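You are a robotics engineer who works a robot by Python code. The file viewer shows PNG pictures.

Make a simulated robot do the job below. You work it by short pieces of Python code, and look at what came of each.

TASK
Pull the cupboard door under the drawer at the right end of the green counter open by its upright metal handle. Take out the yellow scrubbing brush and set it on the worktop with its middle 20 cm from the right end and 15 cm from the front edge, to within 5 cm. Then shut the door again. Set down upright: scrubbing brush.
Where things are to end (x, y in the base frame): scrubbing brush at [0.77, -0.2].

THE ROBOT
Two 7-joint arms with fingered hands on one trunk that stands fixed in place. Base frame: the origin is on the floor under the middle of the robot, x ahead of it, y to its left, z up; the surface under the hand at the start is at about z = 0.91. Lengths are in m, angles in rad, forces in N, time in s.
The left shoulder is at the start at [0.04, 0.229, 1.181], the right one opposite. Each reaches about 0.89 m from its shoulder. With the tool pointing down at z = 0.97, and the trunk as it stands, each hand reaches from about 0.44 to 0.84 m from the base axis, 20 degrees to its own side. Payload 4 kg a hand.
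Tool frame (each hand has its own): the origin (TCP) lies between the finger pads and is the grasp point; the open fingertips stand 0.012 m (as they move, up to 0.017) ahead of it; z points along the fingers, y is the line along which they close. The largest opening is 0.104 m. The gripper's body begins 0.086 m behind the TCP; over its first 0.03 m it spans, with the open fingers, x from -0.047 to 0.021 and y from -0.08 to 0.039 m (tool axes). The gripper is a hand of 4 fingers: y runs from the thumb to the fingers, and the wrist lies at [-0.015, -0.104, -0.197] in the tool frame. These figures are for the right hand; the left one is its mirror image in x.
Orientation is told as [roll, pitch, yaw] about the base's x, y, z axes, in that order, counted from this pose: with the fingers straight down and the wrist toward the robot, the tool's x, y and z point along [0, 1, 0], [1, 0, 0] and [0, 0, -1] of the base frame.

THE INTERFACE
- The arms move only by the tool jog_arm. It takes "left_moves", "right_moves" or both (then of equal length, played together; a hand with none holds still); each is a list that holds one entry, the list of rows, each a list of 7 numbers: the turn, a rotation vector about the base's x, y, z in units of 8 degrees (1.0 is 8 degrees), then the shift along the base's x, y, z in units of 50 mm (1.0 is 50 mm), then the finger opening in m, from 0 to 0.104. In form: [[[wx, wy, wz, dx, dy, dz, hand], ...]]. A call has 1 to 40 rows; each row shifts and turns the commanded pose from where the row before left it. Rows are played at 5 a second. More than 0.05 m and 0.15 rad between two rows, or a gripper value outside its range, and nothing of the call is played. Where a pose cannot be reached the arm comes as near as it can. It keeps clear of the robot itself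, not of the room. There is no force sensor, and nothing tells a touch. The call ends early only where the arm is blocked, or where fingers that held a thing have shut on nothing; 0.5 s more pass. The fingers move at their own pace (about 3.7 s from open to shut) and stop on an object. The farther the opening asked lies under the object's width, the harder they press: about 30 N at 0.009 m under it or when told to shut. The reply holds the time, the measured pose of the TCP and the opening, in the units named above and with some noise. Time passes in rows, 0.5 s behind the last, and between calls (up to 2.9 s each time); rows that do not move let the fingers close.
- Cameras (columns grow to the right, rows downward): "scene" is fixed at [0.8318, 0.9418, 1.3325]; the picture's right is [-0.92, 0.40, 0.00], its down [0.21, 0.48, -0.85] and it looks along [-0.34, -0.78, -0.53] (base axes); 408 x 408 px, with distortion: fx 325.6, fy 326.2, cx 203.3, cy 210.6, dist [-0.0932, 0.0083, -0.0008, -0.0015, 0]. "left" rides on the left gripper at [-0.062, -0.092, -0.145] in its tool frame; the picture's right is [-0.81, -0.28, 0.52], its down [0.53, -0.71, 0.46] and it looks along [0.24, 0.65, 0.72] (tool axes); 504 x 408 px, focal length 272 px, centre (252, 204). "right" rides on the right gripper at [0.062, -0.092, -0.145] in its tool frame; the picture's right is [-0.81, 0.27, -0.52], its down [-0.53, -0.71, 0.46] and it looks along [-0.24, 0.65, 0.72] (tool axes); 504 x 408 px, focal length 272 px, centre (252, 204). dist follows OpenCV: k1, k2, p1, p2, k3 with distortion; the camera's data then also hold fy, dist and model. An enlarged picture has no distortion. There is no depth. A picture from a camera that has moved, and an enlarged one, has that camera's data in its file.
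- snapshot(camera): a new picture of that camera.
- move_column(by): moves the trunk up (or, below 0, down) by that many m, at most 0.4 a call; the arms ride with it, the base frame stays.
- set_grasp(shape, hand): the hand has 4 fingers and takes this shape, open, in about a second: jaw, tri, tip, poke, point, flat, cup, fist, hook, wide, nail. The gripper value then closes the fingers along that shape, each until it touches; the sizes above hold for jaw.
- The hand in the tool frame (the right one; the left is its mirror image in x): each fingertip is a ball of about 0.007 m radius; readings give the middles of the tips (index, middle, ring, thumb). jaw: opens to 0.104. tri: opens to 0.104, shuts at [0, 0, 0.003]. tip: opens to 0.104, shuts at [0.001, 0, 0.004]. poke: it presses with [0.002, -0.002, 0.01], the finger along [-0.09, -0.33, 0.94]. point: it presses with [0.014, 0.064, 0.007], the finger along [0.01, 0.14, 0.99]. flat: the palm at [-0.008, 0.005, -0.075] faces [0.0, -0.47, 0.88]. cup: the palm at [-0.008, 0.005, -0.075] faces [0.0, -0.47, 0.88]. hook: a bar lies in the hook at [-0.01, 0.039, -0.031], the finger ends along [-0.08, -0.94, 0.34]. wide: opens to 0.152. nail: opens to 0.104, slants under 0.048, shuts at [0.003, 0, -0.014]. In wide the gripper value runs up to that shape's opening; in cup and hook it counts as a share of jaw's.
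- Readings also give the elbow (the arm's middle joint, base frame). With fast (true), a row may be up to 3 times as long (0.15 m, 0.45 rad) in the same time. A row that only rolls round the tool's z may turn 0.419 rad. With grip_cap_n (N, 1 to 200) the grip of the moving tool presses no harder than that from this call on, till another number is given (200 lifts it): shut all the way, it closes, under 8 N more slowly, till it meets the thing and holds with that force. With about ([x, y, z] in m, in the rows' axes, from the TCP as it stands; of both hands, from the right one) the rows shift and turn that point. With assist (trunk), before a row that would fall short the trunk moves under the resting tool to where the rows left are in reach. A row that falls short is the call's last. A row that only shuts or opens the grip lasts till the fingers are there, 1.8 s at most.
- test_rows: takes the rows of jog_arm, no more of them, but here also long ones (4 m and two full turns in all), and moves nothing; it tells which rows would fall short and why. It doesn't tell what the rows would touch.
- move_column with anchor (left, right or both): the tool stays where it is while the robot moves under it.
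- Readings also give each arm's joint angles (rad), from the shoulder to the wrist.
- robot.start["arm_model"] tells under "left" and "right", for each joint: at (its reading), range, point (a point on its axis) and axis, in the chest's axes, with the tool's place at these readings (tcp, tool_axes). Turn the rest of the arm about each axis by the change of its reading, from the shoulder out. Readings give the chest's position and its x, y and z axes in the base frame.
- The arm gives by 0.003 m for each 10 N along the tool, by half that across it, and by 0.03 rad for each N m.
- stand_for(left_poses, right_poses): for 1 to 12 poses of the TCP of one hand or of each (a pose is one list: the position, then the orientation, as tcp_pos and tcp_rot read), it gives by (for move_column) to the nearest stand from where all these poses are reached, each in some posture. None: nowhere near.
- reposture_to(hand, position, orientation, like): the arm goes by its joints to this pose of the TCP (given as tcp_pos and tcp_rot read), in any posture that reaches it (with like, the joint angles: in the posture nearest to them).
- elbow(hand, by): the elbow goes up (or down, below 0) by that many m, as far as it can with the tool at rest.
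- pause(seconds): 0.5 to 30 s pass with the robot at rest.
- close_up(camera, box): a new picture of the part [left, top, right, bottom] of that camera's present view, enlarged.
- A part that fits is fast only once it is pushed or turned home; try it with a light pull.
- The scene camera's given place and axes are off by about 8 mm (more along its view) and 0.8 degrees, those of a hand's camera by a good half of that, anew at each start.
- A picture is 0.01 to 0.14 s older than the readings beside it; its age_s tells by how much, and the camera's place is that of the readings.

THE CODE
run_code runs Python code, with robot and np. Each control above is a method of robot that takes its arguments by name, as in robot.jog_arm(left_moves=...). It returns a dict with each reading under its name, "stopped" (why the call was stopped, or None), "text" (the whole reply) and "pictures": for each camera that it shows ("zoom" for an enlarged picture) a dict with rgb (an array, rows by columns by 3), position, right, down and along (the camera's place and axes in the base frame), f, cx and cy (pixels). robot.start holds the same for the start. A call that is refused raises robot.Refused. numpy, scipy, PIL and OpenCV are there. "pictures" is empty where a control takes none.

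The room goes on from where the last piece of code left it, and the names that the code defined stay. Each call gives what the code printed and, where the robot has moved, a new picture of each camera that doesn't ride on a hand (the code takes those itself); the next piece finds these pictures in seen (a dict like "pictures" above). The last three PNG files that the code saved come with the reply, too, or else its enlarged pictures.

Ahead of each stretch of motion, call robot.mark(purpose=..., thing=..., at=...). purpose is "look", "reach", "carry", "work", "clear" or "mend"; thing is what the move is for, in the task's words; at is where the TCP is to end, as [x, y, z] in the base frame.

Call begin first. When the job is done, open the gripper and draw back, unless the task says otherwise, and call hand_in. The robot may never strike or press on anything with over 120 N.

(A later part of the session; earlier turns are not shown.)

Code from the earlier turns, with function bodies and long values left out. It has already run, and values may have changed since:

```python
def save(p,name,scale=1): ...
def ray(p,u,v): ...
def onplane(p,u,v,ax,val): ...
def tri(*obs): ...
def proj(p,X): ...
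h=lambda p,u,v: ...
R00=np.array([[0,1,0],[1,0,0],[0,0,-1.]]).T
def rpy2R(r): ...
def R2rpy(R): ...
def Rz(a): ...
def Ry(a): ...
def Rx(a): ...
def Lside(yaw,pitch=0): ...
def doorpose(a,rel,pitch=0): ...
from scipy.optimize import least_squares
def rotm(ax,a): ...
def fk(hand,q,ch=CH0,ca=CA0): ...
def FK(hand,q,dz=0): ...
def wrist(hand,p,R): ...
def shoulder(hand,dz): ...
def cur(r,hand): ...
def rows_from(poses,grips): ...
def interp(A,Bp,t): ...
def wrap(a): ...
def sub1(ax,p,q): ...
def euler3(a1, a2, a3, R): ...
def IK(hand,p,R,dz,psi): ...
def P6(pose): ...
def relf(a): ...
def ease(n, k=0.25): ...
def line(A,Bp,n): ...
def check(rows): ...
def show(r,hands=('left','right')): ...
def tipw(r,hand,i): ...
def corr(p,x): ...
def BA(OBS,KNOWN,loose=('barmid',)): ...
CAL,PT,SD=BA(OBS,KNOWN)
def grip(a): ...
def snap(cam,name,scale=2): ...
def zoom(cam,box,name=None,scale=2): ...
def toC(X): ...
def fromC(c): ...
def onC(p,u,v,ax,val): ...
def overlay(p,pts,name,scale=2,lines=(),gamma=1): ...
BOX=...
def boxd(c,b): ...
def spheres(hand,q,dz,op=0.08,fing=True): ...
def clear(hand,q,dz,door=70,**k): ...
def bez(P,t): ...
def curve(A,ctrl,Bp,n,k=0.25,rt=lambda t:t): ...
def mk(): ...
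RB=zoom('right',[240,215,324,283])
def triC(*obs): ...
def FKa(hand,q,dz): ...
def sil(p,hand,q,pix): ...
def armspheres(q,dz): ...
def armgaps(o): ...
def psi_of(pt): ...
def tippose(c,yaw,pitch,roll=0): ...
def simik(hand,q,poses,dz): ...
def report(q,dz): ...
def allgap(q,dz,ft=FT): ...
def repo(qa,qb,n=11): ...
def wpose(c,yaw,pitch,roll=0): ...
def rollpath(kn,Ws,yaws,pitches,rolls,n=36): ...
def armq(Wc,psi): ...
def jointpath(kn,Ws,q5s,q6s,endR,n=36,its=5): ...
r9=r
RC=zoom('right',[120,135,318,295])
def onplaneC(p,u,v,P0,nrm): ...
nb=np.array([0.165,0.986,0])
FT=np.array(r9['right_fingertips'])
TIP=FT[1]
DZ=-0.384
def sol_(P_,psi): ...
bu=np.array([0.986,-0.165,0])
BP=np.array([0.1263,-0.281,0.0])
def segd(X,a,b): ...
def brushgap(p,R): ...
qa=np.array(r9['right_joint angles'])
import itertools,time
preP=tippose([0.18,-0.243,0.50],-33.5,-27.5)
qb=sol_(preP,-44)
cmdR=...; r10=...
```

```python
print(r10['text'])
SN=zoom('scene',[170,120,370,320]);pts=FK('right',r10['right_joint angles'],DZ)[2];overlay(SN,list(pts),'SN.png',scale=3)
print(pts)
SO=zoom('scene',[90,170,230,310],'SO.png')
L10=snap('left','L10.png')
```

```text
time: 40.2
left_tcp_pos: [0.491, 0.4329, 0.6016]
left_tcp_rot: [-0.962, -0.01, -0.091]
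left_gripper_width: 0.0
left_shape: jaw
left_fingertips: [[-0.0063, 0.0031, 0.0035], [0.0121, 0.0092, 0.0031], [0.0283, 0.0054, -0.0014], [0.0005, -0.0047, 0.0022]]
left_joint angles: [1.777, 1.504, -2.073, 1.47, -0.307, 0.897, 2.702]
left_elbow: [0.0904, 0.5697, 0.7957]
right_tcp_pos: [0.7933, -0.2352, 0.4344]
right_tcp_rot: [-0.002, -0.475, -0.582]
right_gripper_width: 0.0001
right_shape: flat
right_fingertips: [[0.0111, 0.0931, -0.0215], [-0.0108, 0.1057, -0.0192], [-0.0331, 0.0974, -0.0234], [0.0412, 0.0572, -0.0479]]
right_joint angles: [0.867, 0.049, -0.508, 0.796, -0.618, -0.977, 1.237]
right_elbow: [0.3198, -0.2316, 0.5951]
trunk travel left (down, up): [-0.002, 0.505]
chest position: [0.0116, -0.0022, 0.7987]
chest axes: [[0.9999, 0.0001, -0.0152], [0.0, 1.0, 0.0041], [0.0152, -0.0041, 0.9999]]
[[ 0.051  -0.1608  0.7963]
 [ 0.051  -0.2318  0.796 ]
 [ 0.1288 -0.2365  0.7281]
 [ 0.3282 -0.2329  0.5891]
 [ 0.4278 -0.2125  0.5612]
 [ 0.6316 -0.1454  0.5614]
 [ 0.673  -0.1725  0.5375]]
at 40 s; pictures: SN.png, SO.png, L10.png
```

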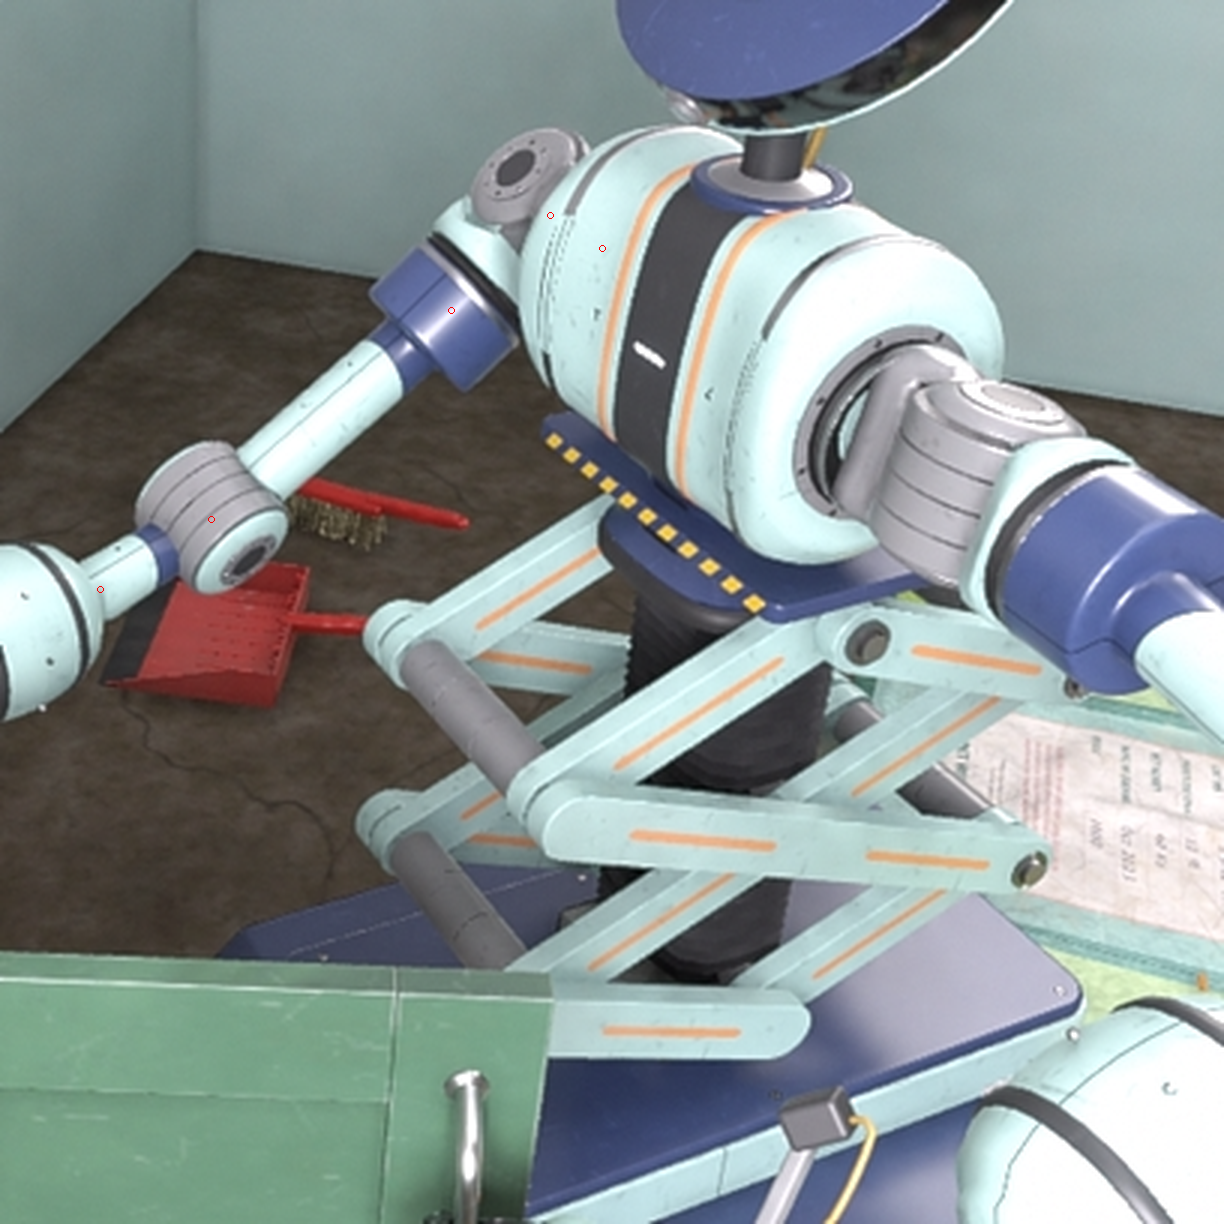

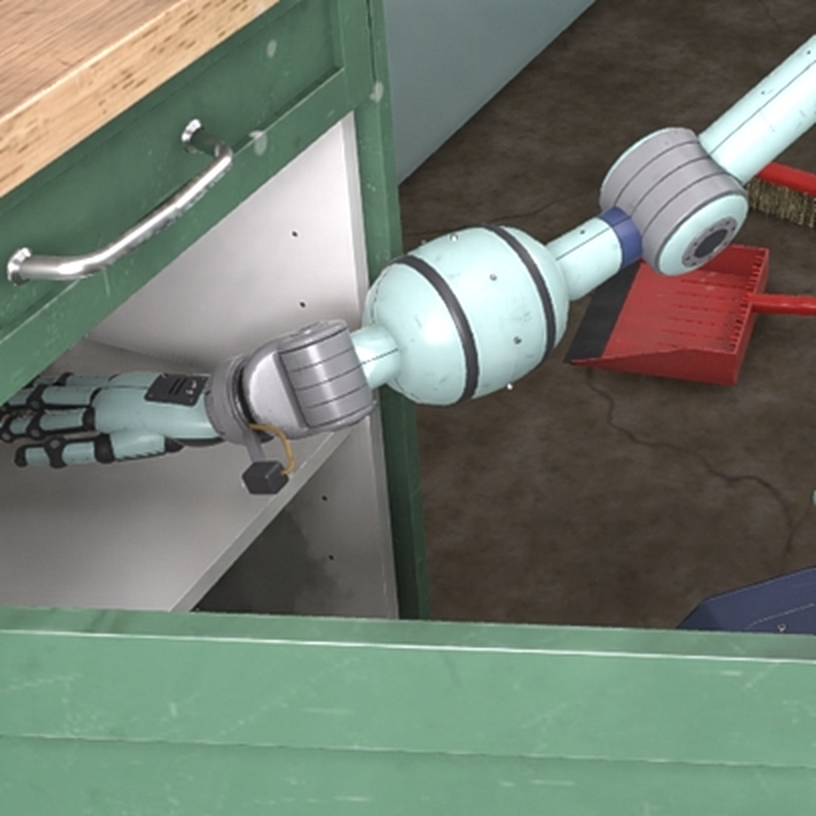

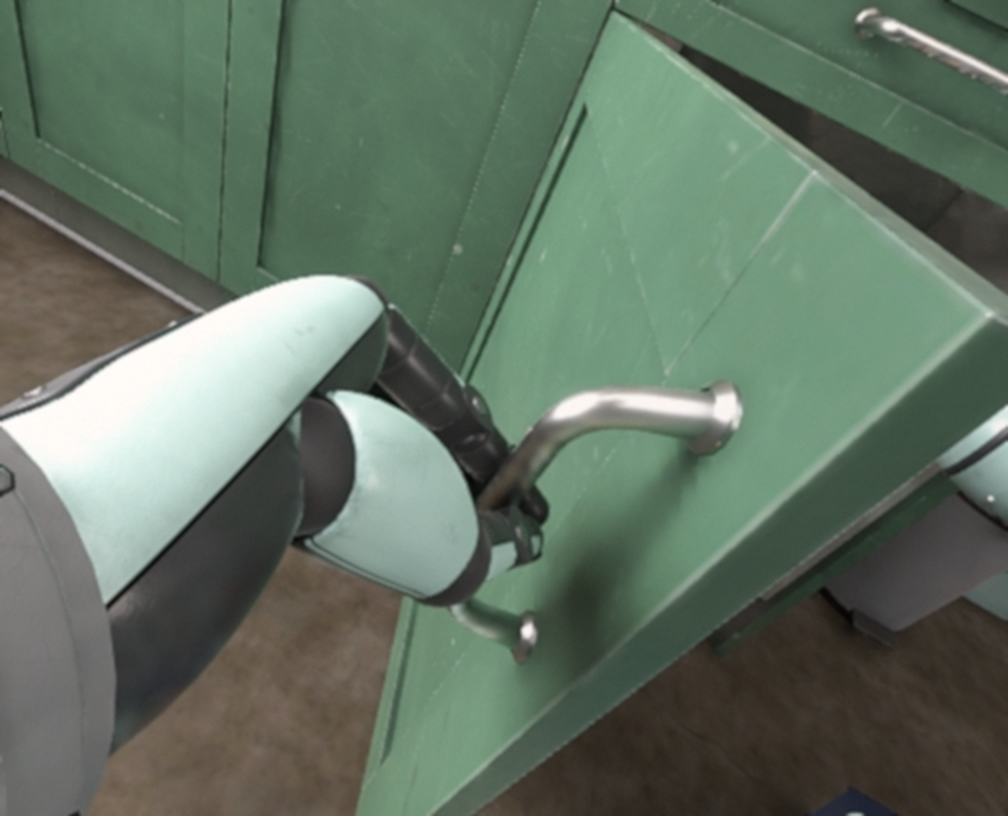

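```python
print(simik('right',qa,line(cur(r9,'right'),preP,6),DZ)[-1],simik('right',qa,[preP],DZ)[-1],r10['right_joint angles'])
qc=np.array(r10['right_joint angles'])
Sx=shoulder('right',DZ)
for el in (14,20,26):
  for dist in (0.652,0.632):
    poses=[]
    for az in range(8,36,2):
        d=Rz(az)@Ry(el)@np.array([1,0,0.]);R_=Rz(az-42)@Ry(-27.5)@R00
        poses.append((Sx+d*dist-wrist('right',np.zeros(3),R_),R_))
    qs=simik('right',qc,poses,DZ)
    print(el,dist,robot.test_rows(right_moves=[rows_from([cmdR]+poses,[0.104]*40)])['text'].split('\n')[0])
    print('   q1',[round(float(q[0]),2) for q in qs],'\n   q2',[round(float(q[1]),2) for q in qs])
```

```text
[ 0.8706  0.0547 -0.521   0.7926 -0.6134 -0.9783  1.2496] [ 0.8705  0.0545 -0.5205  0.7926 -0.6138 -0.9782  1.2494] [0.867, 0.049, -0.508, 0.796, -0.618, -0.977, 1.237]
14 0.652 every row is in reach
   q1 [1.1, 1.1, 1.1, 1.1, 1.1, 1.09, 1.09, 1.08, 1.08, 1.07, 1.06, 1.06, 1.05, 1.06] 
   q2 [-0.01, -0.04, -0.08, -0.11, -0.14, -0.17, -0.2, -0.24, -0.27, -0.3, -0.33, -0.36, -0.39, -0.4]
14 0.632 every row is in reach
   q1 [1.0, 1.0, 0.99, 0.99, 0.99, 0.99, 0.98, 0.98, 0.97, 0.97, 0.96, 0.95, 0.95, 0.94] 
   q2 [0.04, 0.01, -0.02, -0.05, -0.08, -0.11, -0.14, -0.17, -0.2, -0.23, -0.26, -0.29, -0.32, -0.35]
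20 0.652 every row is in reach
   q1 [1.0, 1.0, 1.0, 1.0, 0.99, 0.99, 0.98, 0.98, 0.97, 0.97, 0.96, 0.95, 0.94, 0.93] 
   q2 [-0.0, -0.03, -0.06, -0.09, -0.12, -0.15, -0.18, -0.21, -0.24, -0.27, -0.3, -0.33, -0.36, -0.39]
20 0.632 every row is in reach
   q1 [0.9, 0.9, 0.89, 0.89, 0.89, 0.89, 0.88, 0.88, 0.87, 0.86, 0.86, 0.85, 0.84, 0.83] 
   q2 [0.05, 0.02, -0.01, -0.03, -0.06, -0.09, -0.12, -0.15, -0.18, -0.21, -0.24, -0.26, -0.29, -0.32]
26 0.652 every row is in reach
   q1 [0.9, 0.9, 0.9, 0.89, 0.89, 0.89, 0.88, 0.88, 0.87, 0.86, 0.85, 0.85, 0.84, 0.82] 
   q2 [0.01, -0.02, -0.05, -0.07, -0.1, -0.13, -0.16, -0.19, -0.22, -0.24, -0.27, -0.3, -0.33, -0.35]
26 0.632 every row is in reach
   q1 [0.8, 0.8, 0.79, 0.79, 0.79, 0.79, 0.78, 0.78, 0.77, 0.76, 0.76, 0.75, 0.74, 0.73] 
   q2 [0.07, 0.04, 0.01, -0.01, -0.04, -0.07, -0.09, -0.12, -0.15, -0.17, -0.2, -0.23, -0.25, -0.28]
at 40 s; pictures: scene
```

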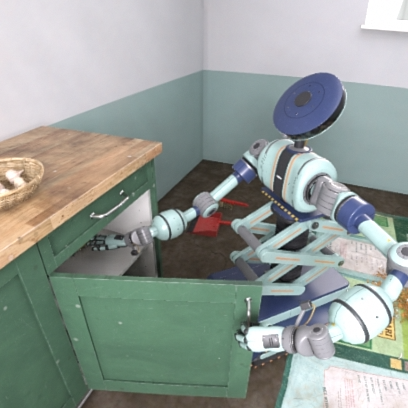

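```python
qb=sol_(preP,-27);print(report(qb,DZ))
for t in np.linspace(0,1,6):
    q=qc+(qb-qc)*t;p_,R_,pt=FK('right',q,DZ);print(round(t,1),toC(p_+R_@TIP),allgap(q,DZ,FT),brushgap(p_,R_))
try:
    r=robot.reposture_to(hand='right',position=[float(x) for x in preP[0]],orientation=[float(x) for x in R2rpy(preP[1])],like=[float(x) for x in qb])
    show(r,['right']);r11=r
    q=np.array(r['right_joint angles']);print(report(q,DZ),preP[0]);print([toC(tipw(r,'right',i)) for i in range(4)])
except robot.Refused as e: print('refused',e)
```

```text
q [ 0.84 -0.28  0.35  0.79 -1.28 -0.68  0.96] psi -28 W [0.1212 0.0191 0.5609] d 0.633 gap 0.029 palm2-shelf
0.0 [ 0.1814 -0.2415  0.4994] (0.01, 'ball', 'side') (0.019, 1, 0, 'block')
0.2 [ 0.1896 -0.2447  0.52  ] (0.017, 'ball', 'side') (0.0293, 1, 0, 'bar')
0.4 [ 0.1914 -0.2479  0.531 ] (0.023, 'ball', 'side') (0.0277, 1, 0, 'bar')
0.6 [ 0.189  -0.2498  0.5313] (0.029, 'ball', 'side') (0.0257, 1, 0, 'bar')
0.8 [ 0.1846 -0.2487  0.5208] (0.036, 'ball', 'side') (0.0245, 1, 0, 'bar')
1.0 [ 0.1801 -0.243   0.4999] (0.029, 'palm2', 'shelf') (0.0183, 1, 0, 'block')
t 40.6 stopped None
right [0.7933, -0.2351, 0.4343] [-0.002, -0.475, -0.582] 0.0001 [0.867, 0.051, -0.508, 0.796, -0.618, -0.977, 1.237] [0.3198, -0.2316, 0.5951] 
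    [[0.0111, 0.0931, -0.0215], [-0.0108, 0.1057, -0.0192], [-0.0331, 0.0974, -0.0234], [0.0412, 0.0572, -0.0479]]
[0.0116, -0.0022, 0.7987]
q [ 0.87  0.05 -0.51  0.8  -0.62 -0.98  1.24] psi 25 W [0.1209 0.0192 0.5613] d 0.632 gap 0.009 ball-side [ 0.7934 -0.2353  0.4342]
[array([ 0.1993, -0.2265,  0.496 ]), array([ 0.1804, -0.243 ,  0.4997]), array([ 0.1567, -0.2385,  0.4997]), array([ 0.2197, -0.1773,  0.503 ])]
at 41 s; pictures: scene
```

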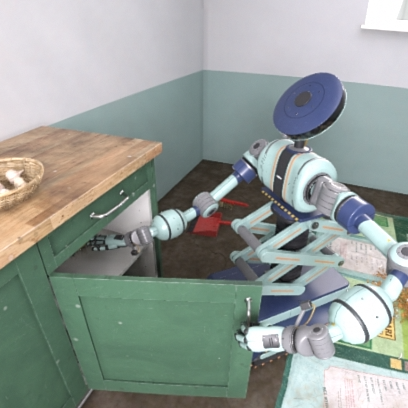

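```python
try:
    r=robot.elbow(hand='right',by=-0.04)
    print(r['text'][:300]);show(r,['right']);r12=r
    q=np.array(r['right_joint angles']);print(report(q,DZ));print([toC(tipw(r,'right',i)) for i in range(4)])
    print([k for k in r if k not in r11])
except robot.Refused as e: print('refused',e)
for psi in (25,10,0,-10,-20,-30,-40):
    q=sol_(preP,psi);print(psi,FK('right',q,DZ)[2][3],report(q,DZ))
```

```text
time: 41.7
left_tcp_pos: [0.491, 0.4329, 0.6016]
left_tcp_rot: [-0.962, -0.011, -0.091]
left_gripper_width: 0.0
left_shape: jaw
left_fingertips: [[-0.0063, 0.0031, 0.0035], [0.0121, 0.0092, 0.0031], [0.0283, 0.0054, -0.0014], [0.0005, -0.0047, 0.0022]]
left_joint angles: [1.777, 1.504, -2.073, 1.47,
t 41.7 stopped None
right [0.7932, -0.2354, 0.4347] [-0.001, -0.476, -0.581] 0.0001 [0.833, -0.03, -0.29, 0.799, -0.777, -0.918, 1.145] [0.3144, -0.2099, 0.5881] 
    [[0.0111, 0.0931, -0.0215], [-0.0108, 0.1057, -0.0192], [-0.0331, 0.0974, -0.0234], [0.0412, 0.0572, -0.0479]]
[0.0116, -0.0022, 0.7986]
q [ 0.83 -0.03 -0.29  0.8  -0.78 -0.92  1.14] psi 11 W [0.1214 0.0199 0.5621] d 0.632 gap 0.018 ball-side
[array([ 0.1991, -0.2266,  0.4965]), array([ 0.1802, -0.2431,  0.5002]), array([ 0.1564, -0.2386,  0.5002]), array([ 0.2194, -0.1773,  0.5034])]
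['right hand out of reach, approached as far as the arm can']
25 [ 0.3281 -0.232   0.589 ] q [ 0.87  0.05 -0.5   0.79 -0.63 -0.97  1.24] psi 24 W [0.1212 0.0191 0.5609] d 0.633 gap 0.009 ball-side
10 [ 0.3218 -0.208   0.5821] q [ 0.83 -0.04 -0.25  0.79 -0.81 -0.9   1.14] psi 9 W [0.1212 0.0191 0.5609] d 0.633 gap 0.019 ball-side
0 [ 0.3188 -0.191   0.5809] q [ 0.82 -0.11 -0.09  0.79 -0.94 -0.85  1.08] psi -1 W [0.1212 0.0191 0.5609] d 0.633 gap 0.026 ball-side
-10 [ 0.317  -0.1739  0.5825] q [ 0.82 -0.17  0.07  0.79 -1.06 -0.79  1.03] psi -11 W [0.1212 0.0191 0.5609] d 0.633 gap 0.029 palm2-shelf
-20 [ 0.3163 -0.1573  0.5869] q [ 0.83 -0.24  0.24  0.79 -1.19 -0.73  0.99] psi -21 W [0.1212 0.0191 0.5609] d 0.633 gap 0.029 palm2-shelf
-30 [ 0.3168 -0.1415  0.5939] q [ 0.85 -0.3   0.4   0.79 -1.32 -0.66  0.95] psi -31 W [0.1212 0.0191 0.5609] d 0.633 gap 0.029 palm2-shelf
-40 [ 0.3185 -0.1271  0.6033] q [ 0.88 -0.35  0.58  0.79 -1.47 -0.59  0.93] psi -41 W [0.1212 0.0191 0.5609] d 0.633 gap 0.029 palm2-shelf
at 42 s; pictures: scene
```

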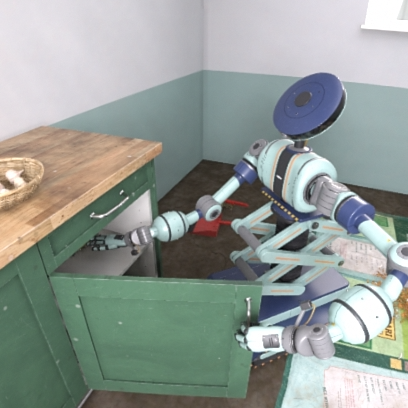

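```python
qc=np.array(r12['right_joint angles'])
WT=np.array([-0.015,-0.104,-0.197])
def rolled(P_,a):
    W=wrist('right',*P_);ax=TIP-WT;ax/=np.linalg.norm(ax);R_=P_[1]@rotm(ax,np.radians(a));return W-R_@WT,R_
for nm,base in (('here',preP),('left',wpose([0.135,0.01,0.565],-5,-35)),('left2',wpose([0.135,0.01,0.565],5,-45))):
    lead=line(preP,base,5) if nm!='here' else []
    angs=list(range(10,240,10))
    poses=lead+[rolled(base,a) for a in angs]
    qs=simik('right',qc,poses,DZ)
    print(nm,robot.test_rows(right_moves=[rows_from([preP]+poses,[0.104]*40)])['text'].split('\n')[0])
    for i,(a,q) in enumerate(zip([0]*len(lead)+angs,qs)):
        if a%30==0 and i>=len(lead)-1: print(i+1,a,report(q,DZ))
```

```text
here right hand would fall short: row 11, 12, 13, 14, 15, 16, 17, 18, 19, 20, 21, 22, 23 (row 11: joint 7 at its end (1 is at the shoulder); short by 0.007 m and 0.087 rad; another posture of the arm reaches the last pose; with assist the robot looks for a place from which the rows are in reach)
3 30 q [ 0.83 -0.07 -0.19  0.79 -0.82 -0.77  1.6 ] psi 6 W [0.1211 0.0191 0.5609] d 0.632 gap 0.022 ball-side
6 60 q [ 0.82 -0.1  -0.1   0.79 -0.92 -0.63  2.1 ] psi -0 W [0.1212 0.0191 0.561 ] d 0.633 gap 0.026 ball-side
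9 90 q [ 0.82 -0.14 -0.02  0.79 -1.11 -0.52  2.7 ] psi -5 W [0.1212 0.0191 0.561 ] d 0.633 gap 0.030 ball-side
12 120 q [ 0.88 -0.4   0.71  0.9  -1.64 -0.17  3.  ] psi -48 W [0.1017 0.0116 0.5662] d 0.620 gap 0.044 wrist-wall
15 150 q [ 0.97 -0.4   1.06  0.99 -1.23  0.03  2.64] psi -63 W [ 0.043  -0.0358  0.5634] d 0.610 gap -0.028 wrist-wall
18 180 q [ 0.91 -0.39  0.71  0.79  0.59  0.4   1.81] psi -48 W [0.1212 0.0191 0.561 ] d 0.633 gap 0.013 cam-wall
21 210 q [ 0.9  -0.38  0.67  0.79  0.74  0.52  2.21] psi -46 W [0.1212 0.0191 0.561 ] d 0.632 gap 0.007 cam-wall
left every row is in reach
5 0 q [ 0.93 -0.02 -0.4   0.64 -0.57 -0.42  0.93] psi 18 W [0.1346 0.0103 0.565 ] d 0.646 gap 0.015 ball-side
8 30 q [ 0.92 -0.07 -0.23  0.64 -0.42 -0.3   1.13] psi 8 W [0.1346 0.0103 0.5649] d 0.646 gap 0.021 ball-side
11 60 q [ 0.91 -0.11 -0.12  0.64 -0.18 -0.18  1.29] psi 1 W [0.1347 0.0104 0.5649] d 0.646 gap 0.025 ball-side
14 90 q [ 0.91 -0.12 -0.08  0.64  0.11 -0.07  1.47] psi -1 W [0.1347 0.0104 0.565 ] d 0.646 gap 0.027 ball-side
17 120 q [ 0.91 -0.12 -0.08  0.64  0.38  0.04  1.71] psi -1 W [0.1347 0.0104 0.565 ] d 0.646 gap 0.026 ball-side
20 150 q [ 0.91 -0.12 -0.08  0.64  0.61  0.15  2.  ] psi -1 W [0.1347 0.0104 0.565 ] d 0.646 gap 0.027 ball-side
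23 180 q [ 0.91 -0.13 -0.04  0.64  0.79  0.25  2.29] psi -3 W [0.1347 0.0104 0.5651] d 0.646 gap 0.028 ball-side
26 210 q [ 0.91 -0.15  0.03  0.64  0.96  0.31  2.57] psi -8 W [0.1347 0.0103 0.5651] d 0.646 gap 0.030 ball-side
left2 right hand would fall short: row 27, 28 (row 27: joint 7 at its end (1 is at the shoulder); short by 0.015 m and 0.175 rad; another posture of the arm reaches the last pose; with assist the robot looks for a place from which the rows are in reach)
5 0 q [ 0.93 -0.02 -0.41  0.64 -0.76 -0.19  1.09] psi 19 W [0.1346 0.0102 0.5649] d 0.646 gap 0.014 ball-side
8 30 q [ 0.94 -0.01 -0.43  0.64 -0.4  -0.09  1.26] psi 20 W [0.1346 0.0102 0.5649] d 0.646 gap 0.014 ball-side
11 60 q [ 0.94  0.   -0.49  0.64 -0.08  0.02  1.51] psi 24 W [0.1346 0.0103 0.5649] d 0.646 gap 0.011 ball-side
14 90 q [ 0.95  0.02 -0.53  0.64  0.17  0.13  1.81] psi 26 W [0.1347 0.0103 0.5649] d 0.646 gap 0.010 ball-side
17 120 q [ 0.95  0.02 -0.53  0.64  0.37  0.24  2.12] psi 26 W [0.1347 0.0103 0.5649] d 0.646 gap 0.010 ball-side
20 150 q [ 0.95  0.01 -0.5   0.64  0.56  0.33  2.43] psi 24 W [0.1346 0.0103 0.565 ] d 0.646 gap 0.011 ball-side
23 180 q [ 0.94 -0.01 -0.45  0.64  0.73  0.39  2.74] psi 21 W [0.1346 0.0103 0.565 ] d 0.646 gap 0.013 ball-side
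26 210 q [ 0.94 -0.01 -0.44  0.64  0.99  0.42  3.  ] psi 21 W [0.1346 0.0103 0.565 ] d 0.646 gap 0.013 ball-side
at 42 s; pictures: scene
```

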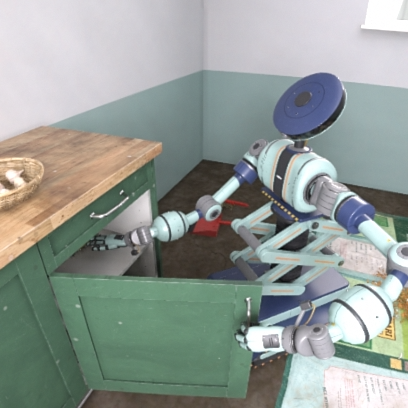

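```python
for el in (20,28,34,40,46):
    poses=[];azs=list(range(0,60,2))
    for az in azs:
        d=Rz(az)@Ry(el)@np.array([1,0,0.]);R_=Rz(az-42)@Ry(-27.5+el-20)@R00
        poses.append((Sx+d*0.654-wrist('right',np.zeros(3),R_),R_))
    t=robot.test_rows(right_moves=[rows_from([cmdR]+poses,[0.104]*40)])['text'].split('\n')[0]
    import re
    m=re.search(r'\(row (\d+)',t)
    if m:
        i=int(m.group(1))-2;d=Rz(azs[i])@Ry(el)@np.array([1,0,0.])
        print(el,'last az',azs[i],'mid',Sx+0.34*d,t[t.index('('):][:140])
    else: print(el,t)
print(r12['right hand out of reach, approached as far as the arm can'])
```

```text
20 last az 38 mid [ 0.3032 -0.0359  0.6797] (row 21: joint 2 at its end (1 is at the shoulder); short by 0.008 m and 0.0 rad; no clear posture reaches the last pose from here; with ass
28 last az 42 mid [ 0.2745 -0.0317  0.6364] (row 23: joint 2 at its end (1 is at the shoulder); short by 0.013 m and 0.017 rad; no clear posture reaches the last pose from here; with a
34 last az 44 mid [ 0.2542 -0.0368  0.6059] (row 24: the arm would meet the robot's body; short by 0.011 m and 0.017 rad; no clear posture reaches the last pose from here; with assist 
40 last az 34 mid [ 0.2674 -0.0869  0.5775] (row 19: the arm would meet the robot's body; short by 0.011 m and 0.017 rad; no clear posture reaches the last pose from here; with assist 
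46 last az 34 mid [ 0.2473 -0.1005  0.5514] (row 19: the arm would meet the robot's body; short by 0.007 m and 0.017 rad; no clear posture reaches the last pose from here; with assist 
row 1
at 42 s; pictures: scene
```

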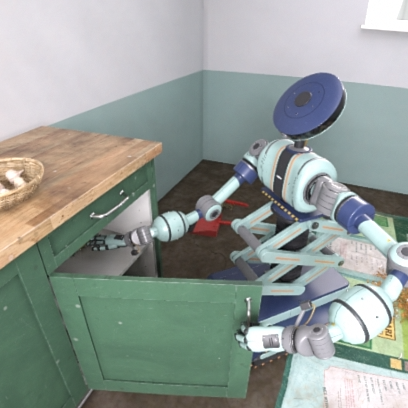

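```python
for el,dist in ((0,0.62),(20,0.62)):
  out=[]
  for az in range(26,52,3):
    d=Rz(az)@Ry(el)@np.array([1,0,0.]);R_=Rz(az-20)@Ry(-27.5+el-20)@R00
    P_=(Sx+d*dist-wrist('right',np.zeros(3),R_),R_)
    out.append((az,round(float(max(sol_(P_,ps)[1] for ps in (60,75,90,105))),2),robot.stand_for(right_poses=[P6(P_)])['by']))
  print(el,out)
out=[]
for dist in (0.61,0.62,0.63,0.64,0.65,0.655,0.66):
    d=Rz(10)@Ry(20)@np.array([1,0,0.]);R_=Rz(-30)@Ry(-27.5)@R00
    out.append((dist,robot.stand_for(right_poses=[P6((Sx+d*dist-wrist('right',np.zeros(3),R_),R_))])['by']))
print(out)
print(robot.reposture_to.__doc__);print(robot.elbow.__doc__)
```

```text
0 [(26, -0.02, 0.0), (29, -0.07, 0.0), (32, -0.12, 0.0), (35, -0.17, 0.0), (38, -0.23, 0.0), (41, -0.28, 0.0), (44, -0.33, 0.0), (47, -0.38, 0.0), (50, -0.43, None)]
20 [(26, 0.01, 0.0), (29, -0.04, 0.0), (32, -0.08, 0.0), (35, -0.13, 0.0), (38, -0.18, 0.0), (41, -0.23, 0.0), (44, -0.27, 0.0), (47, -0.32, 0.0), (50, -0.37, 0.0)]
[(0.61, 0.0), (0.62, 0.0), (0.63, None), (0.64, None), (0.65, None), (0.655, None), (0.66, None)]
None
None
at 42 s; pictures: scene
```

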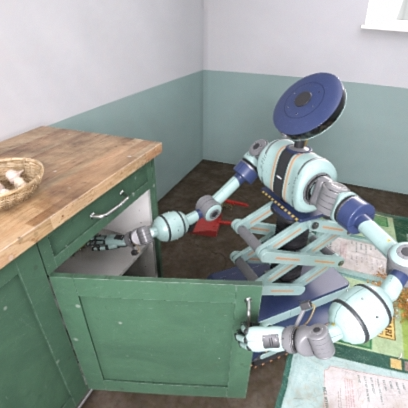

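```python
preP2=tippose([0.18,-0.239,0.50],-30.7,-27)
qb=sol_(preP2,-35);print(report(qb,DZ));print('if kept',report(simik('right',qc,[preP2],DZ)[-1],DZ))
print(robot.stand_for(right_poses=[P6(preP2)])['by'])
for t in np.linspace(0,1,6):
    q=qc+(qb-qc)*t;p_,R_,pt=FK('right',q,DZ);print(round(t,1),toC(p_+R_@TIP),allgap(q,DZ,FT),brushgap(p_,R_))
try:
    r=robot.reposture_to(hand='right',position=[float(x) for x in preP2[0]],orientation=[float(x) for x in R2rpy(preP2[1])],like=[float(x) for x in qb])
    show(r,['right']);r13=r;cmdR=preP2
    q=np.array(r['right_joint angles']);print(report(q,DZ),preP2[0]);print([toC(tipw(r,'right',i)) for i in range(4)])
except robot.Refused as e: print('refused',e)
```

```text
q [ 0.82 -0.34  0.48  0.89 -1.25 -0.6   0.77] psi -36 W [0.1086 0.0194 0.5632] d 0.622 gap 0.030 palm2-shelf
if kept q [ 0.79 -0.01 -0.28  0.89 -0.72 -0.9   1.06] psi 11 W [0.1085 0.0194 0.5633] d 0.622 gap 0.013 ball-side
None
0.0 [ 0.1811 -0.2417  0.4998] (0.018, 'ball', 'side') (0.0191, 1, 0, 'block')
0.2 [ 0.1902 -0.2425  0.5159] (0.025, 'ball', 'side') (0.0317, 1, 0, 'bar')
0.4 [ 0.1931 -0.2438  0.5247] (0.03, 'ball', 'side') (0.0306, 2, 0, 'bar')
0.6 [ 0.1914 -0.2446  0.5254] (0.035, 'ball', 'side') (0.0295, 2, 0, 'bar')
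0.8 [ 0.1866 -0.2435  0.5171] (0.04, 'ball', 'side') (0.0296, 2, 0, 'bar')
1.0 [ 0.1801 -0.239   0.4999] (0.03, 'palm2', 'shelf') (0.0205, 2, 0, 'block')
t 43.0 stopped None
right [0.7882, -0.2358, 0.4348] [-0.003, -0.472, -0.536] 0.0001 [0.789, -0.009, -0.284, 0.887, -0.724, -0.908, 1.066] [0.3057, -0.2186, 0.5753] 
    [[0.0111, 0.0931, -0.0215], [-0.0108, 0.1057, -0.0192], [-0.0331, 0.0974, -0.0234], [0.0412, 0.0572, -0.0479]]
[0.0116, -0.0022, 0.7986]
q [ 0.79 -0.01 -0.28  0.89 -0.72 -0.91  1.07] psi 12 W [0.1095 0.0202 0.5632] d 0.622 gap 0.014 ball-side [ 0.7875 -0.2354  0.4349]
[array([ 0.1984, -0.2224,  0.4962]), array([ 0.1803, -0.2397,  0.5   ]), array([ 0.1564, -0.2363,  0.5   ]), array([ 0.2166, -0.1723,  0.5034])]
at 43 s; pictures: scene
```

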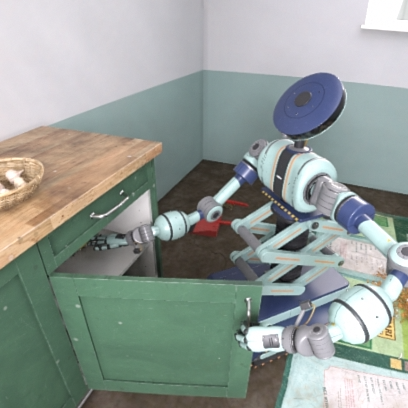

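```python
RD=zoom('right',[210,80,378,216]);overlay(RD,[tipw(r13,'right',i) for i in range(4)],'RD.png',gamma=0.6)
print(toC(corr(RD,CAL)['position']))
BOX['side']=([-0.023,-0.6,0],[-0.003,0.001,0.872]);BOX['wall']=([-0.003,-0.6,0.1],[0.0165,-0.018,0.872])
qc=np.array(r13['right_joint angles'])
for nn in (-0.271,-0.274):
  for pitch in (-21,-24,-27):
    for yaw in (-36,-37,-38):
        P_=tippose([0.165,nn,0.487],yaw,pitch,8)
        q=simik('right',qc,line(cmdR,P_,5),DZ)[-1]
        print(nn,pitch,yaw,report(q,DZ),[np.round(toC(P_[0]+P_[1]@t),3) for t in FT[[0,2]]])
SP=zoom('scene',[60,210,125,275]);overlay(SP,[tipw(r13,'right',i) for i in range(4)],'SP.png',gamma=0.6)
```

```text
[ 0.1977 -0.0038  0.523 ]
-0.271 -21 -36 q [ 0.85  0.01 -0.19  0.81 -0.58 -0.86  1.04] psi 9 W [ 0.0947 -0.0199  0.5758] d 0.631 gap -0.021 ball-side [array([ 0.184, -0.254,  0.487]), array([ 0.141, -0.267,  0.485])]
-0.271 -21 -37 q [ 0.86  0.01 -0.2   0.79 -0.6  -0.86  1.07] psi 9 W [ 0.0991 -0.0187  0.5758] d 0.633 gap -0.018 ball-side [array([ 0.184, -0.254,  0.487]), array([ 0.141, -0.266,  0.485])]
-0.271 -21 -38 q [ 0.87 -0.   -0.2   0.76 -0.62 -0.87  1.1 ] psi 9 W [ 0.1035 -0.0176  0.5758] d 0.635 gap -0.015 ball-side [array([ 0.184, -0.255,  0.487]), array([ 0.141, -0.266,  0.485])]
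-0.271 -24 -36 q [ 0.84  0.02 -0.22  0.79 -0.65 -0.81  1.12] psi 10 W [ 0.094  -0.0157  0.5621] d 0.632 gap -0.018 ball-side [array([ 0.184, -0.254,  0.487]), array([ 0.141, -0.267,  0.485])]
-0.271 -24 -37 q [ 0.85  0.01 -0.22  0.77 -0.67 -0.82  1.15] psi 10 W [ 0.0985 -0.0145  0.5621] d 0.635 gap -0.015 ball-side [array([ 0.184, -0.254,  0.487]), array([ 0.141, -0.266,  0.485])]
-0.271 -24 -38 q [ 0.86  0.   -0.22  0.74 -0.69 -0.83  1.18] psi 10 W [ 0.1029 -0.0134  0.5621] d 0.637 gap -0.013 ball-side [array([ 0.184, -0.255,  0.487]), array([ 0.142, -0.266,  0.485])]
-0.271 -27 -36 q [ 0.83  0.02 -0.24  0.76 -0.73 -0.77  1.21] psi 12 W [ 0.0934 -0.0122  0.5482] d 0.635 gap -0.016 ball-side [array([ 0.184, -0.254,  0.486]), array([ 0.141, -0.267,  0.484])]
-0.271 -27 -37 q [ 0.84  0.01 -0.25  0.74 -0.75 -0.78  1.24] psi 12 W [ 0.0979 -0.0109  0.5482] d 0.638 gap -0.013 ball-side [array([ 0.184, -0.254,  0.486]), array([ 0.141, -0.266,  0.484])]
-0.271 -27 -38 q [ 0.86  0.   -0.25  0.71 -0.77 -0.79  1.27] psi 12 W [ 0.1025 -0.0098  0.5482] d 0.640 gap -0.011 ball-side [array([ 0.184, -0.255,  0.486]), array([ 0.142, -0.266,  0.484])]
-0.274 -21 -36 q [ 0.86  0.02 -0.19  0.79 -0.58 -0.85  1.05] psi 9 W [ 0.0947 -0.0229  0.5758] d 0.632 gap -0.023 ball-side [array([ 0.184, -0.257,  0.487]), array([ 0.141, -0.27 ,  0.485])]
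-0.274 -21 -37 q [ 0.87  0.01 -0.2   0.77 -0.6  -0.85  1.08] psi 9 W [ 0.0991 -0.0217  0.5758] d 0.635 gap -0.020 ball-side [array([ 0.184, -0.257,  0.487]), array([ 0.141, -0.269,  0.485])]
-0.274 -21 -38 q [ 0.88 -0.   -0.2   0.74 -0.62 -0.86  1.11] psi 9 W [ 0.1035 -0.0206  0.5758] d 0.637 gap -0.017 ball-side [array([ 0.184, -0.258,  0.487]), array([ 0.141, -0.269,  0.485])]
-0.274 -24 -36 q [ 0.85  0.02 -0.22  0.77 -0.65 -0.8   1.12] psi 10 W [ 0.094  -0.0187  0.5621] d 0.634 gap -0.020 ball-side [array([ 0.184, -0.257,  0.487]), array([ 0.141, -0.27 ,  0.485])]
-0.274 -24 -37 q [ 0.86  0.01 -0.22  0.75 -0.67 -0.81  1.16] psi 10 W [ 0.0985 -0.0175  0.5621] d 0.637 gap -0.018 ball-side [array([ 0.184, -0.257,  0.487]), array([ 0.141, -0.269,  0.485])]
-0.274 -24 -38 q [ 0.87  0.   -0.22  0.72 -0.7  -0.82  1.19] psi 10 W [ 0.1029 -0.0164  0.5621] d 0.639 gap -0.015 ball-side [array([ 0.184, -0.258,  0.487]), array([ 0.142, -0.269,  0.485])]
-0.274 -27 -36 q [ 0.84  0.02 -0.24  0.74 -0.73 -0.76  1.22] psi 12 W [ 0.0934 -0.0152  0.5482] d 0.637 gap -0.018 ball-side [array([ 0.184, -0.257,  0.486]), array([ 0.141, -0.27 ,  0.484])]
-0.274 -27 -37 q [ 0.85  0.01 -0.25  0.72 -0.75 -0.77  1.25] psi 12 W [ 0.0979 -0.0139  0.5482] d 0.639 gap -0.016 ball-side [array([ 0.184, -0.257,  0.486]), array([ 0.141, -0.269,  0.484])]
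-0.274 -27 -38 q [ 0.87  0.01 -0.25  0.69 -0.78 -0.78  1.28] psi 12 W [ 0.1025 -0.0128  0.5482] d 0.642 gap -0.013 ball-side [array([ 0.184, -0.258,  0.486]), array([ 0.142, -0.269,  0.484])]
at 43 s; pictures: RD.png, SP.png
```

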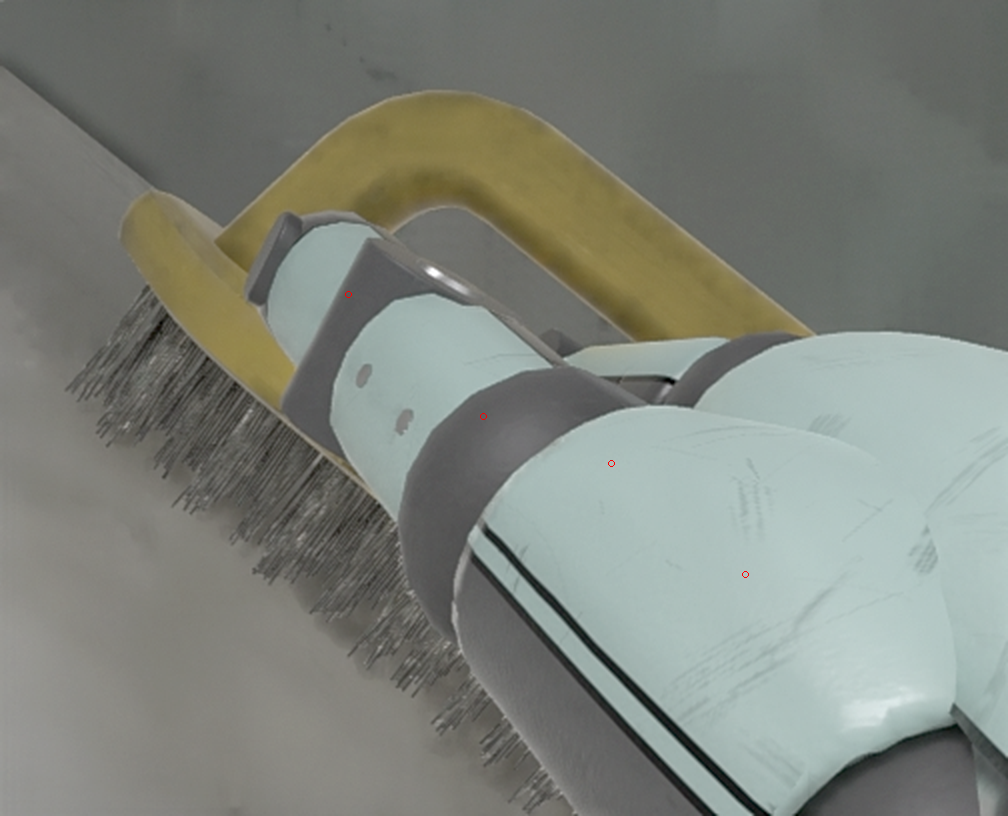

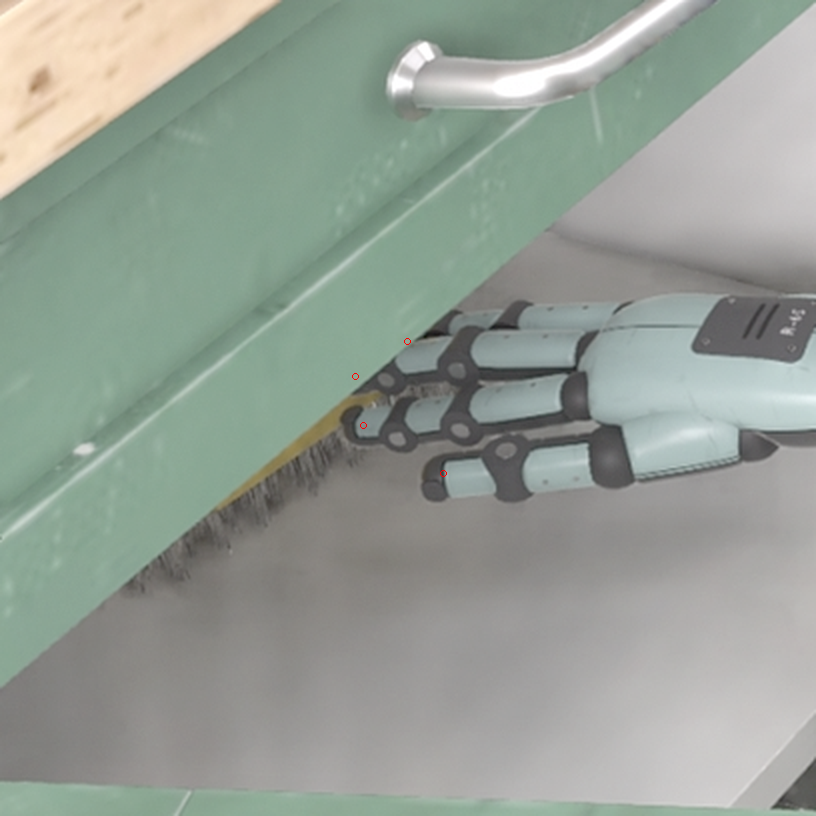

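```python
print('tip',triC(h(RC,150,160),h(RB,441,301),h(RD,152,193)),'foot',triC(h(RC,217,208),h(RB,507,366),h(RD,215,241)))
print('bristle',triC(h(RC,80,353),h(RB,347,511),h(RD,67,391)),triC(h(RC,128,407),h(RB,388,574),h(RD,107,445)))
def tp(c,yaw,pitch,roll=0):
    ax=TIP-WT;ax=ax/np.linalg.norm(ax)
    R_=Rz(yaw)@Ry(pitch)@R00@rotm(ax,np.radians(roll));return fromC(c)-R_@TIP,R_
for psi in (11,0,-15,-40):
  for pitch in (-21,-24,-27):
    def cons(x):
        q=sol_(tp([0.163,x[0],0.487],x[1]*100,pitch,8),psi)
        if q is None: return np.array([0,0.655-np.linalg.norm(wrist('right',*tp([0.163,x[0],0.487],x[1]*100,pitch,8))-Sx)])*100
        p,R,pt,o=armspheres(q,DZ);return np.array([armgaps(o).min()-0.004,0.655-np.linalg.norm(pt[5]-pt[1])])*100
    so=least_squares(cons,[-0.26,-0.38],diff_step=1e-4)
    print(psi,pitch,so.x,report(sol_(tp([0.163,so.x[0],0.487],so.x[1]*100,pitch,8),psi),DZ))
```

```text
tip (array([ 0.2688, -0.2945,  0.4816]), array([ 0.9576, -0.2652,  0.4816]), [0.0004, 0.0003, 0.0003]) foot (array([ 0.2524, -0.2833,  0.4837]), array([ 0.938 , -0.2689,  0.4837]), [0.0005, 0.0005, 0.0002])
bristle (array([ 0.257 , -0.2735,  0.4495]), array([ 0.9345, -0.2586,  0.4495]), [0.0009, 0.0008, 0.0003]) (array([ 0.2446, -0.2667,  0.4485]), array([ 0.9208, -0.2625,  0.4485]), [0.0005, 0.0007, 0.0002])
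11 -21 [-0.2723 -0.3984] q [ 1.01 -0.05 -0.24  0.49 -0.75 -0.9   1.35] psi 10 W [ 0.1343 -0.0138  0.5779] d 0.655 gap 0.004 ball-side
11 -24 [-0.2731 -0.3907] q [ 0.99 -0.05 -0.24  0.49 -0.82 -0.86  1.4 ] psi 10 W [ 0.1304 -0.0107  0.5642] d 0.655 gap 0.004 ball-side
11 -27 [-0.2732 -0.3817] q [ 0.97 -0.05 -0.24  0.49 -0.9  -0.82  1.46] psi 10 W [ 0.1258 -0.0077  0.5502] d 0.655 gap 0.004 ball-side
0 -21 [-0.2771 -0.3889] q [ 1.01 -0.09 -0.05  0.49 -0.89 -0.84  1.29] psi -1 W [ 0.1301 -0.0192  0.5779] d 0.655 gap 0.004 ball-side
0 -24 [-0.2779 -0.3814] q [ 0.98 -0.09 -0.05  0.49 -0.97 -0.8   1.34] psi -1 W [ 0.1261 -0.0161  0.5642] d 0.655 gap 0.004 ball-side
0 -27 [-0.1476 -0.5447] q [ 0.93 -0.29 -0.2   0.49 -1.15 -1.24  1.71] psi -1 W [0.2019 0.1176 0.5502] d 0.655 gap 0.017 palm2-shelf
-15 -21 [-0.2835 -0.3759] q [ 1.01 -0.14  0.22  0.49 -1.09 -0.76  1.2 ] psi -16 W [ 0.1242 -0.0264  0.5779] d 0.655 gap 0.004 ball-side
-15 -24 [-0.1467 -0.5556] q [ 0.95 -0.35  0.06  0.49 -1.34 -1.21  1.65] psi -16 W [0.2063 0.1141 0.5642] d 0.655 gap 0.023 palm2-shelf
-15 -27 [-0.1476 -0.5447] q [ 0.93 -0.35  0.06  0.49 -1.4  -1.18  1.69] psi -16 W [0.2019 0.1176 0.5502] d 0.655 gap 0.017 palm2-shelf
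Traceback (most recent call last):
  File "code34", line 24, in report
    p,R,pt,o=armspheres(q,dz);g=armgaps(o);i,j=np.unravel_index(g.argmin(),g.shape)
             ~~~~~~~~~~^^^^^^
  File "code32", line 4, in armspheres
    p,R,pt,ax=FKa('right',q,dz);S,E,F,W=pt[1],pt[3],pt[4],pt[5]
              ~~~^^^^^^^^^^^^^^
  File "code31", line 3, in FKa
    p_,R_,pts,axs=fk(hand,q);o=np.array([0,0,dz])
                  ~~^^^^^^^^
  File "code5", line 15, in fk
    Ri=rotm(m['ax'][i],q[i]-m['at'][i]);ti=m['pt'][i]-Ri@m['pt'][i]
                       ~^^^
TypeError: 'NoneType' object is not subscriptable
at 43 s; pictures: none, as the robot has not moved
```

```python
over=tp([0.164,-0.2712,0.497],-39.2,-23.5,8);press=tp([0.163,-0.2715,0.486],-39.3,-22,8)
mid=tp([0.171,-0.254,0.50],-37.5,-25.5,4)
pa=[interp(cmdR,mid,0.3),interp(cmdR,mid,0.7),mid,interp(mid,over,0.45),interp(mid,over,0.8),over,interp(over,press,0.45),interp(over,press,0.8),press]
for q,P_ in zip(simik('right',qc,pa,DZ),pa): print(report(q,DZ),brushgap(*P_))
print([np.round(toC(press[0]+press[1]@t),4) for t in FT])
rows=rows_from([cmdR]+pa,[0.104]*40);print(check(rows))
t=robot.test_rows(right_moves=[rows])['text'];print(t)
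print([press[0]+press[1]@t_ for t_ in FT])
assert t.startswith('every')
robot.mark(purpose='reach',thing='yellow scrubbing brush',at=[float(x) for x in press[0]])
r=robot.jog_arm(right_moves=[rows]);show(r,['right']);r14=r;cmdR=press
print(report(np.array(r['right_joint angles']),DZ),press[0],R2rpy(press[1]));print([toC(tipw(r,'right',i)) for i in range(4)])
R14=snap('right',None);overlay(R14,[tipw(r,'right',i) for i in range(4)]+[fromC([0.2688,-0.2945,0.4816])],'R14.png',gamma=0.7)
SQ=zoom('scene',[60,210,125,275]);overlay(SQ,[],'SQ.png',gamma=0.6)
```

```text
q [ 0.82 -0.02 -0.27  0.84 -0.75 -0.92  1.12] psi 11 W [0.1152 0.0166 0.5653] d 0.628 gap 0.013 ball-side (0.0176, 2, 0, 'block')
q [ 0.86 -0.04 -0.26  0.76 -0.78 -0.93  1.2 ] psi 10 W [0.1241 0.0126 0.5681] d 0.636 gap 0.015 ball-side (0.0143, 2, 0, 'block')
q [ 0.9  -0.05 -0.26  0.69 -0.8  -0.93  1.26] psi 10 W [0.1308 0.0093 0.5703] d 0.642 gap 0.016 ball-side (0.0124, 2, 0, 'block')
q [ 0.93 -0.05 -0.24  0.64 -0.8  -0.92  1.29] psi 10 W [0.1314 0.0009 0.5731] d 0.646 gap 0.011 ball-side (0.0094, 2, 0, 'block')
q [ 0.96 -0.05 -0.23  0.59 -0.79 -0.91  1.33] psi 9 W [ 0.1318 -0.0057  0.5753] d 0.649 gap 0.008 ball-side (0.008, 2, 0, 'block')
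q [ 0.98 -0.05 -0.23  0.56 -0.79 -0.9   1.34] psi 9 W [ 0.1319 -0.0094  0.5765] d 0.651 gap 0.005 ball-side (0.0061, 2, 0, 'post')
q [ 0.98 -0.05 -0.22  0.54 -0.79 -0.89  1.35] psi 9 W [ 0.1318 -0.0105  0.5747] d 0.652 gap 0.005 ball-side (0.0023, 2, 0, 'block')
q [ 0.99 -0.05 -0.22  0.53 -0.78 -0.89  1.35] psi 9 W [ 0.1317 -0.0114  0.5732] d 0.653 gap 0.005 ball-side (-0.0015, 2, 0, 'block')
q [ 0.99 -0.06 -0.22  0.52 -0.78 -0.88  1.35] psi 9 W [ 0.1316 -0.0118  0.5724] d 0.654 gap 0.004 ball-side (-0.0036, 2, 0, 'block')
[array([ 0.1843, -0.2577,  0.4864]), array([ 0.163 , -0.2715,  0.486 ]), array([ 0.1403, -0.2636,  0.4839]), array([ 0.21  , -0.2129,  0.5015])]
(np.float64(0.0068058910995342425), np.float64(0.061598672385087386))
every row is in reach
right fingertips at the last pose, as now bent (base frame): [[0.872, -0.299, 0.486], [0.867, -0.323, 0.486], [0.845, -0.334, 0.485], [0.859, -0.249, 0.501]]
[array([ 0.8716, -0.2986,  0.4864]), array([ 0.8662, -0.3234,  0.486 ]), array([ 0.8445, -0.3338,  0.4839]), array([ 0.8584, -0.2487,  0.5015])]
t 45.3 stopped None
right [0.813, -0.2489, 0.4322] [0.135, -0.384, -0.787] 0.0001 [1.023, 0.002, -0.496, 0.497, -0.571, -0.932, 1.438] [0.3491, -0.2164, 0.6411] 
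    [[0.0102, 0.0938, -0.0211], [-0.0105, 0.1063, -0.0198], [-0.0321, 0.099, -0.0246], [0.0412, 0.0572, -0.0479]]
[0.0115, -0.0021, 0.7989]
q [ 1.02  0.   -0.5   0.5  -0.57 -0.93  1.44] psi 25 W [ 0.1339 -0.0105  0.5719] d 0.655 gap -0.002 ball-side [ 0.8105 -0.2491  0.431 ] [ 0.1424 -0.3754 -0.7827]
[array([ 0.1851, -0.2597,  0.488 ]), array([ 0.1648, -0.2729,  0.4889]), array([ 0.1427, -0.2655,  0.4879]), array([ 0.2121, -0.2142,  0.5028])]
at 45 s; pictures: scene, R14.png, SQ.png
```

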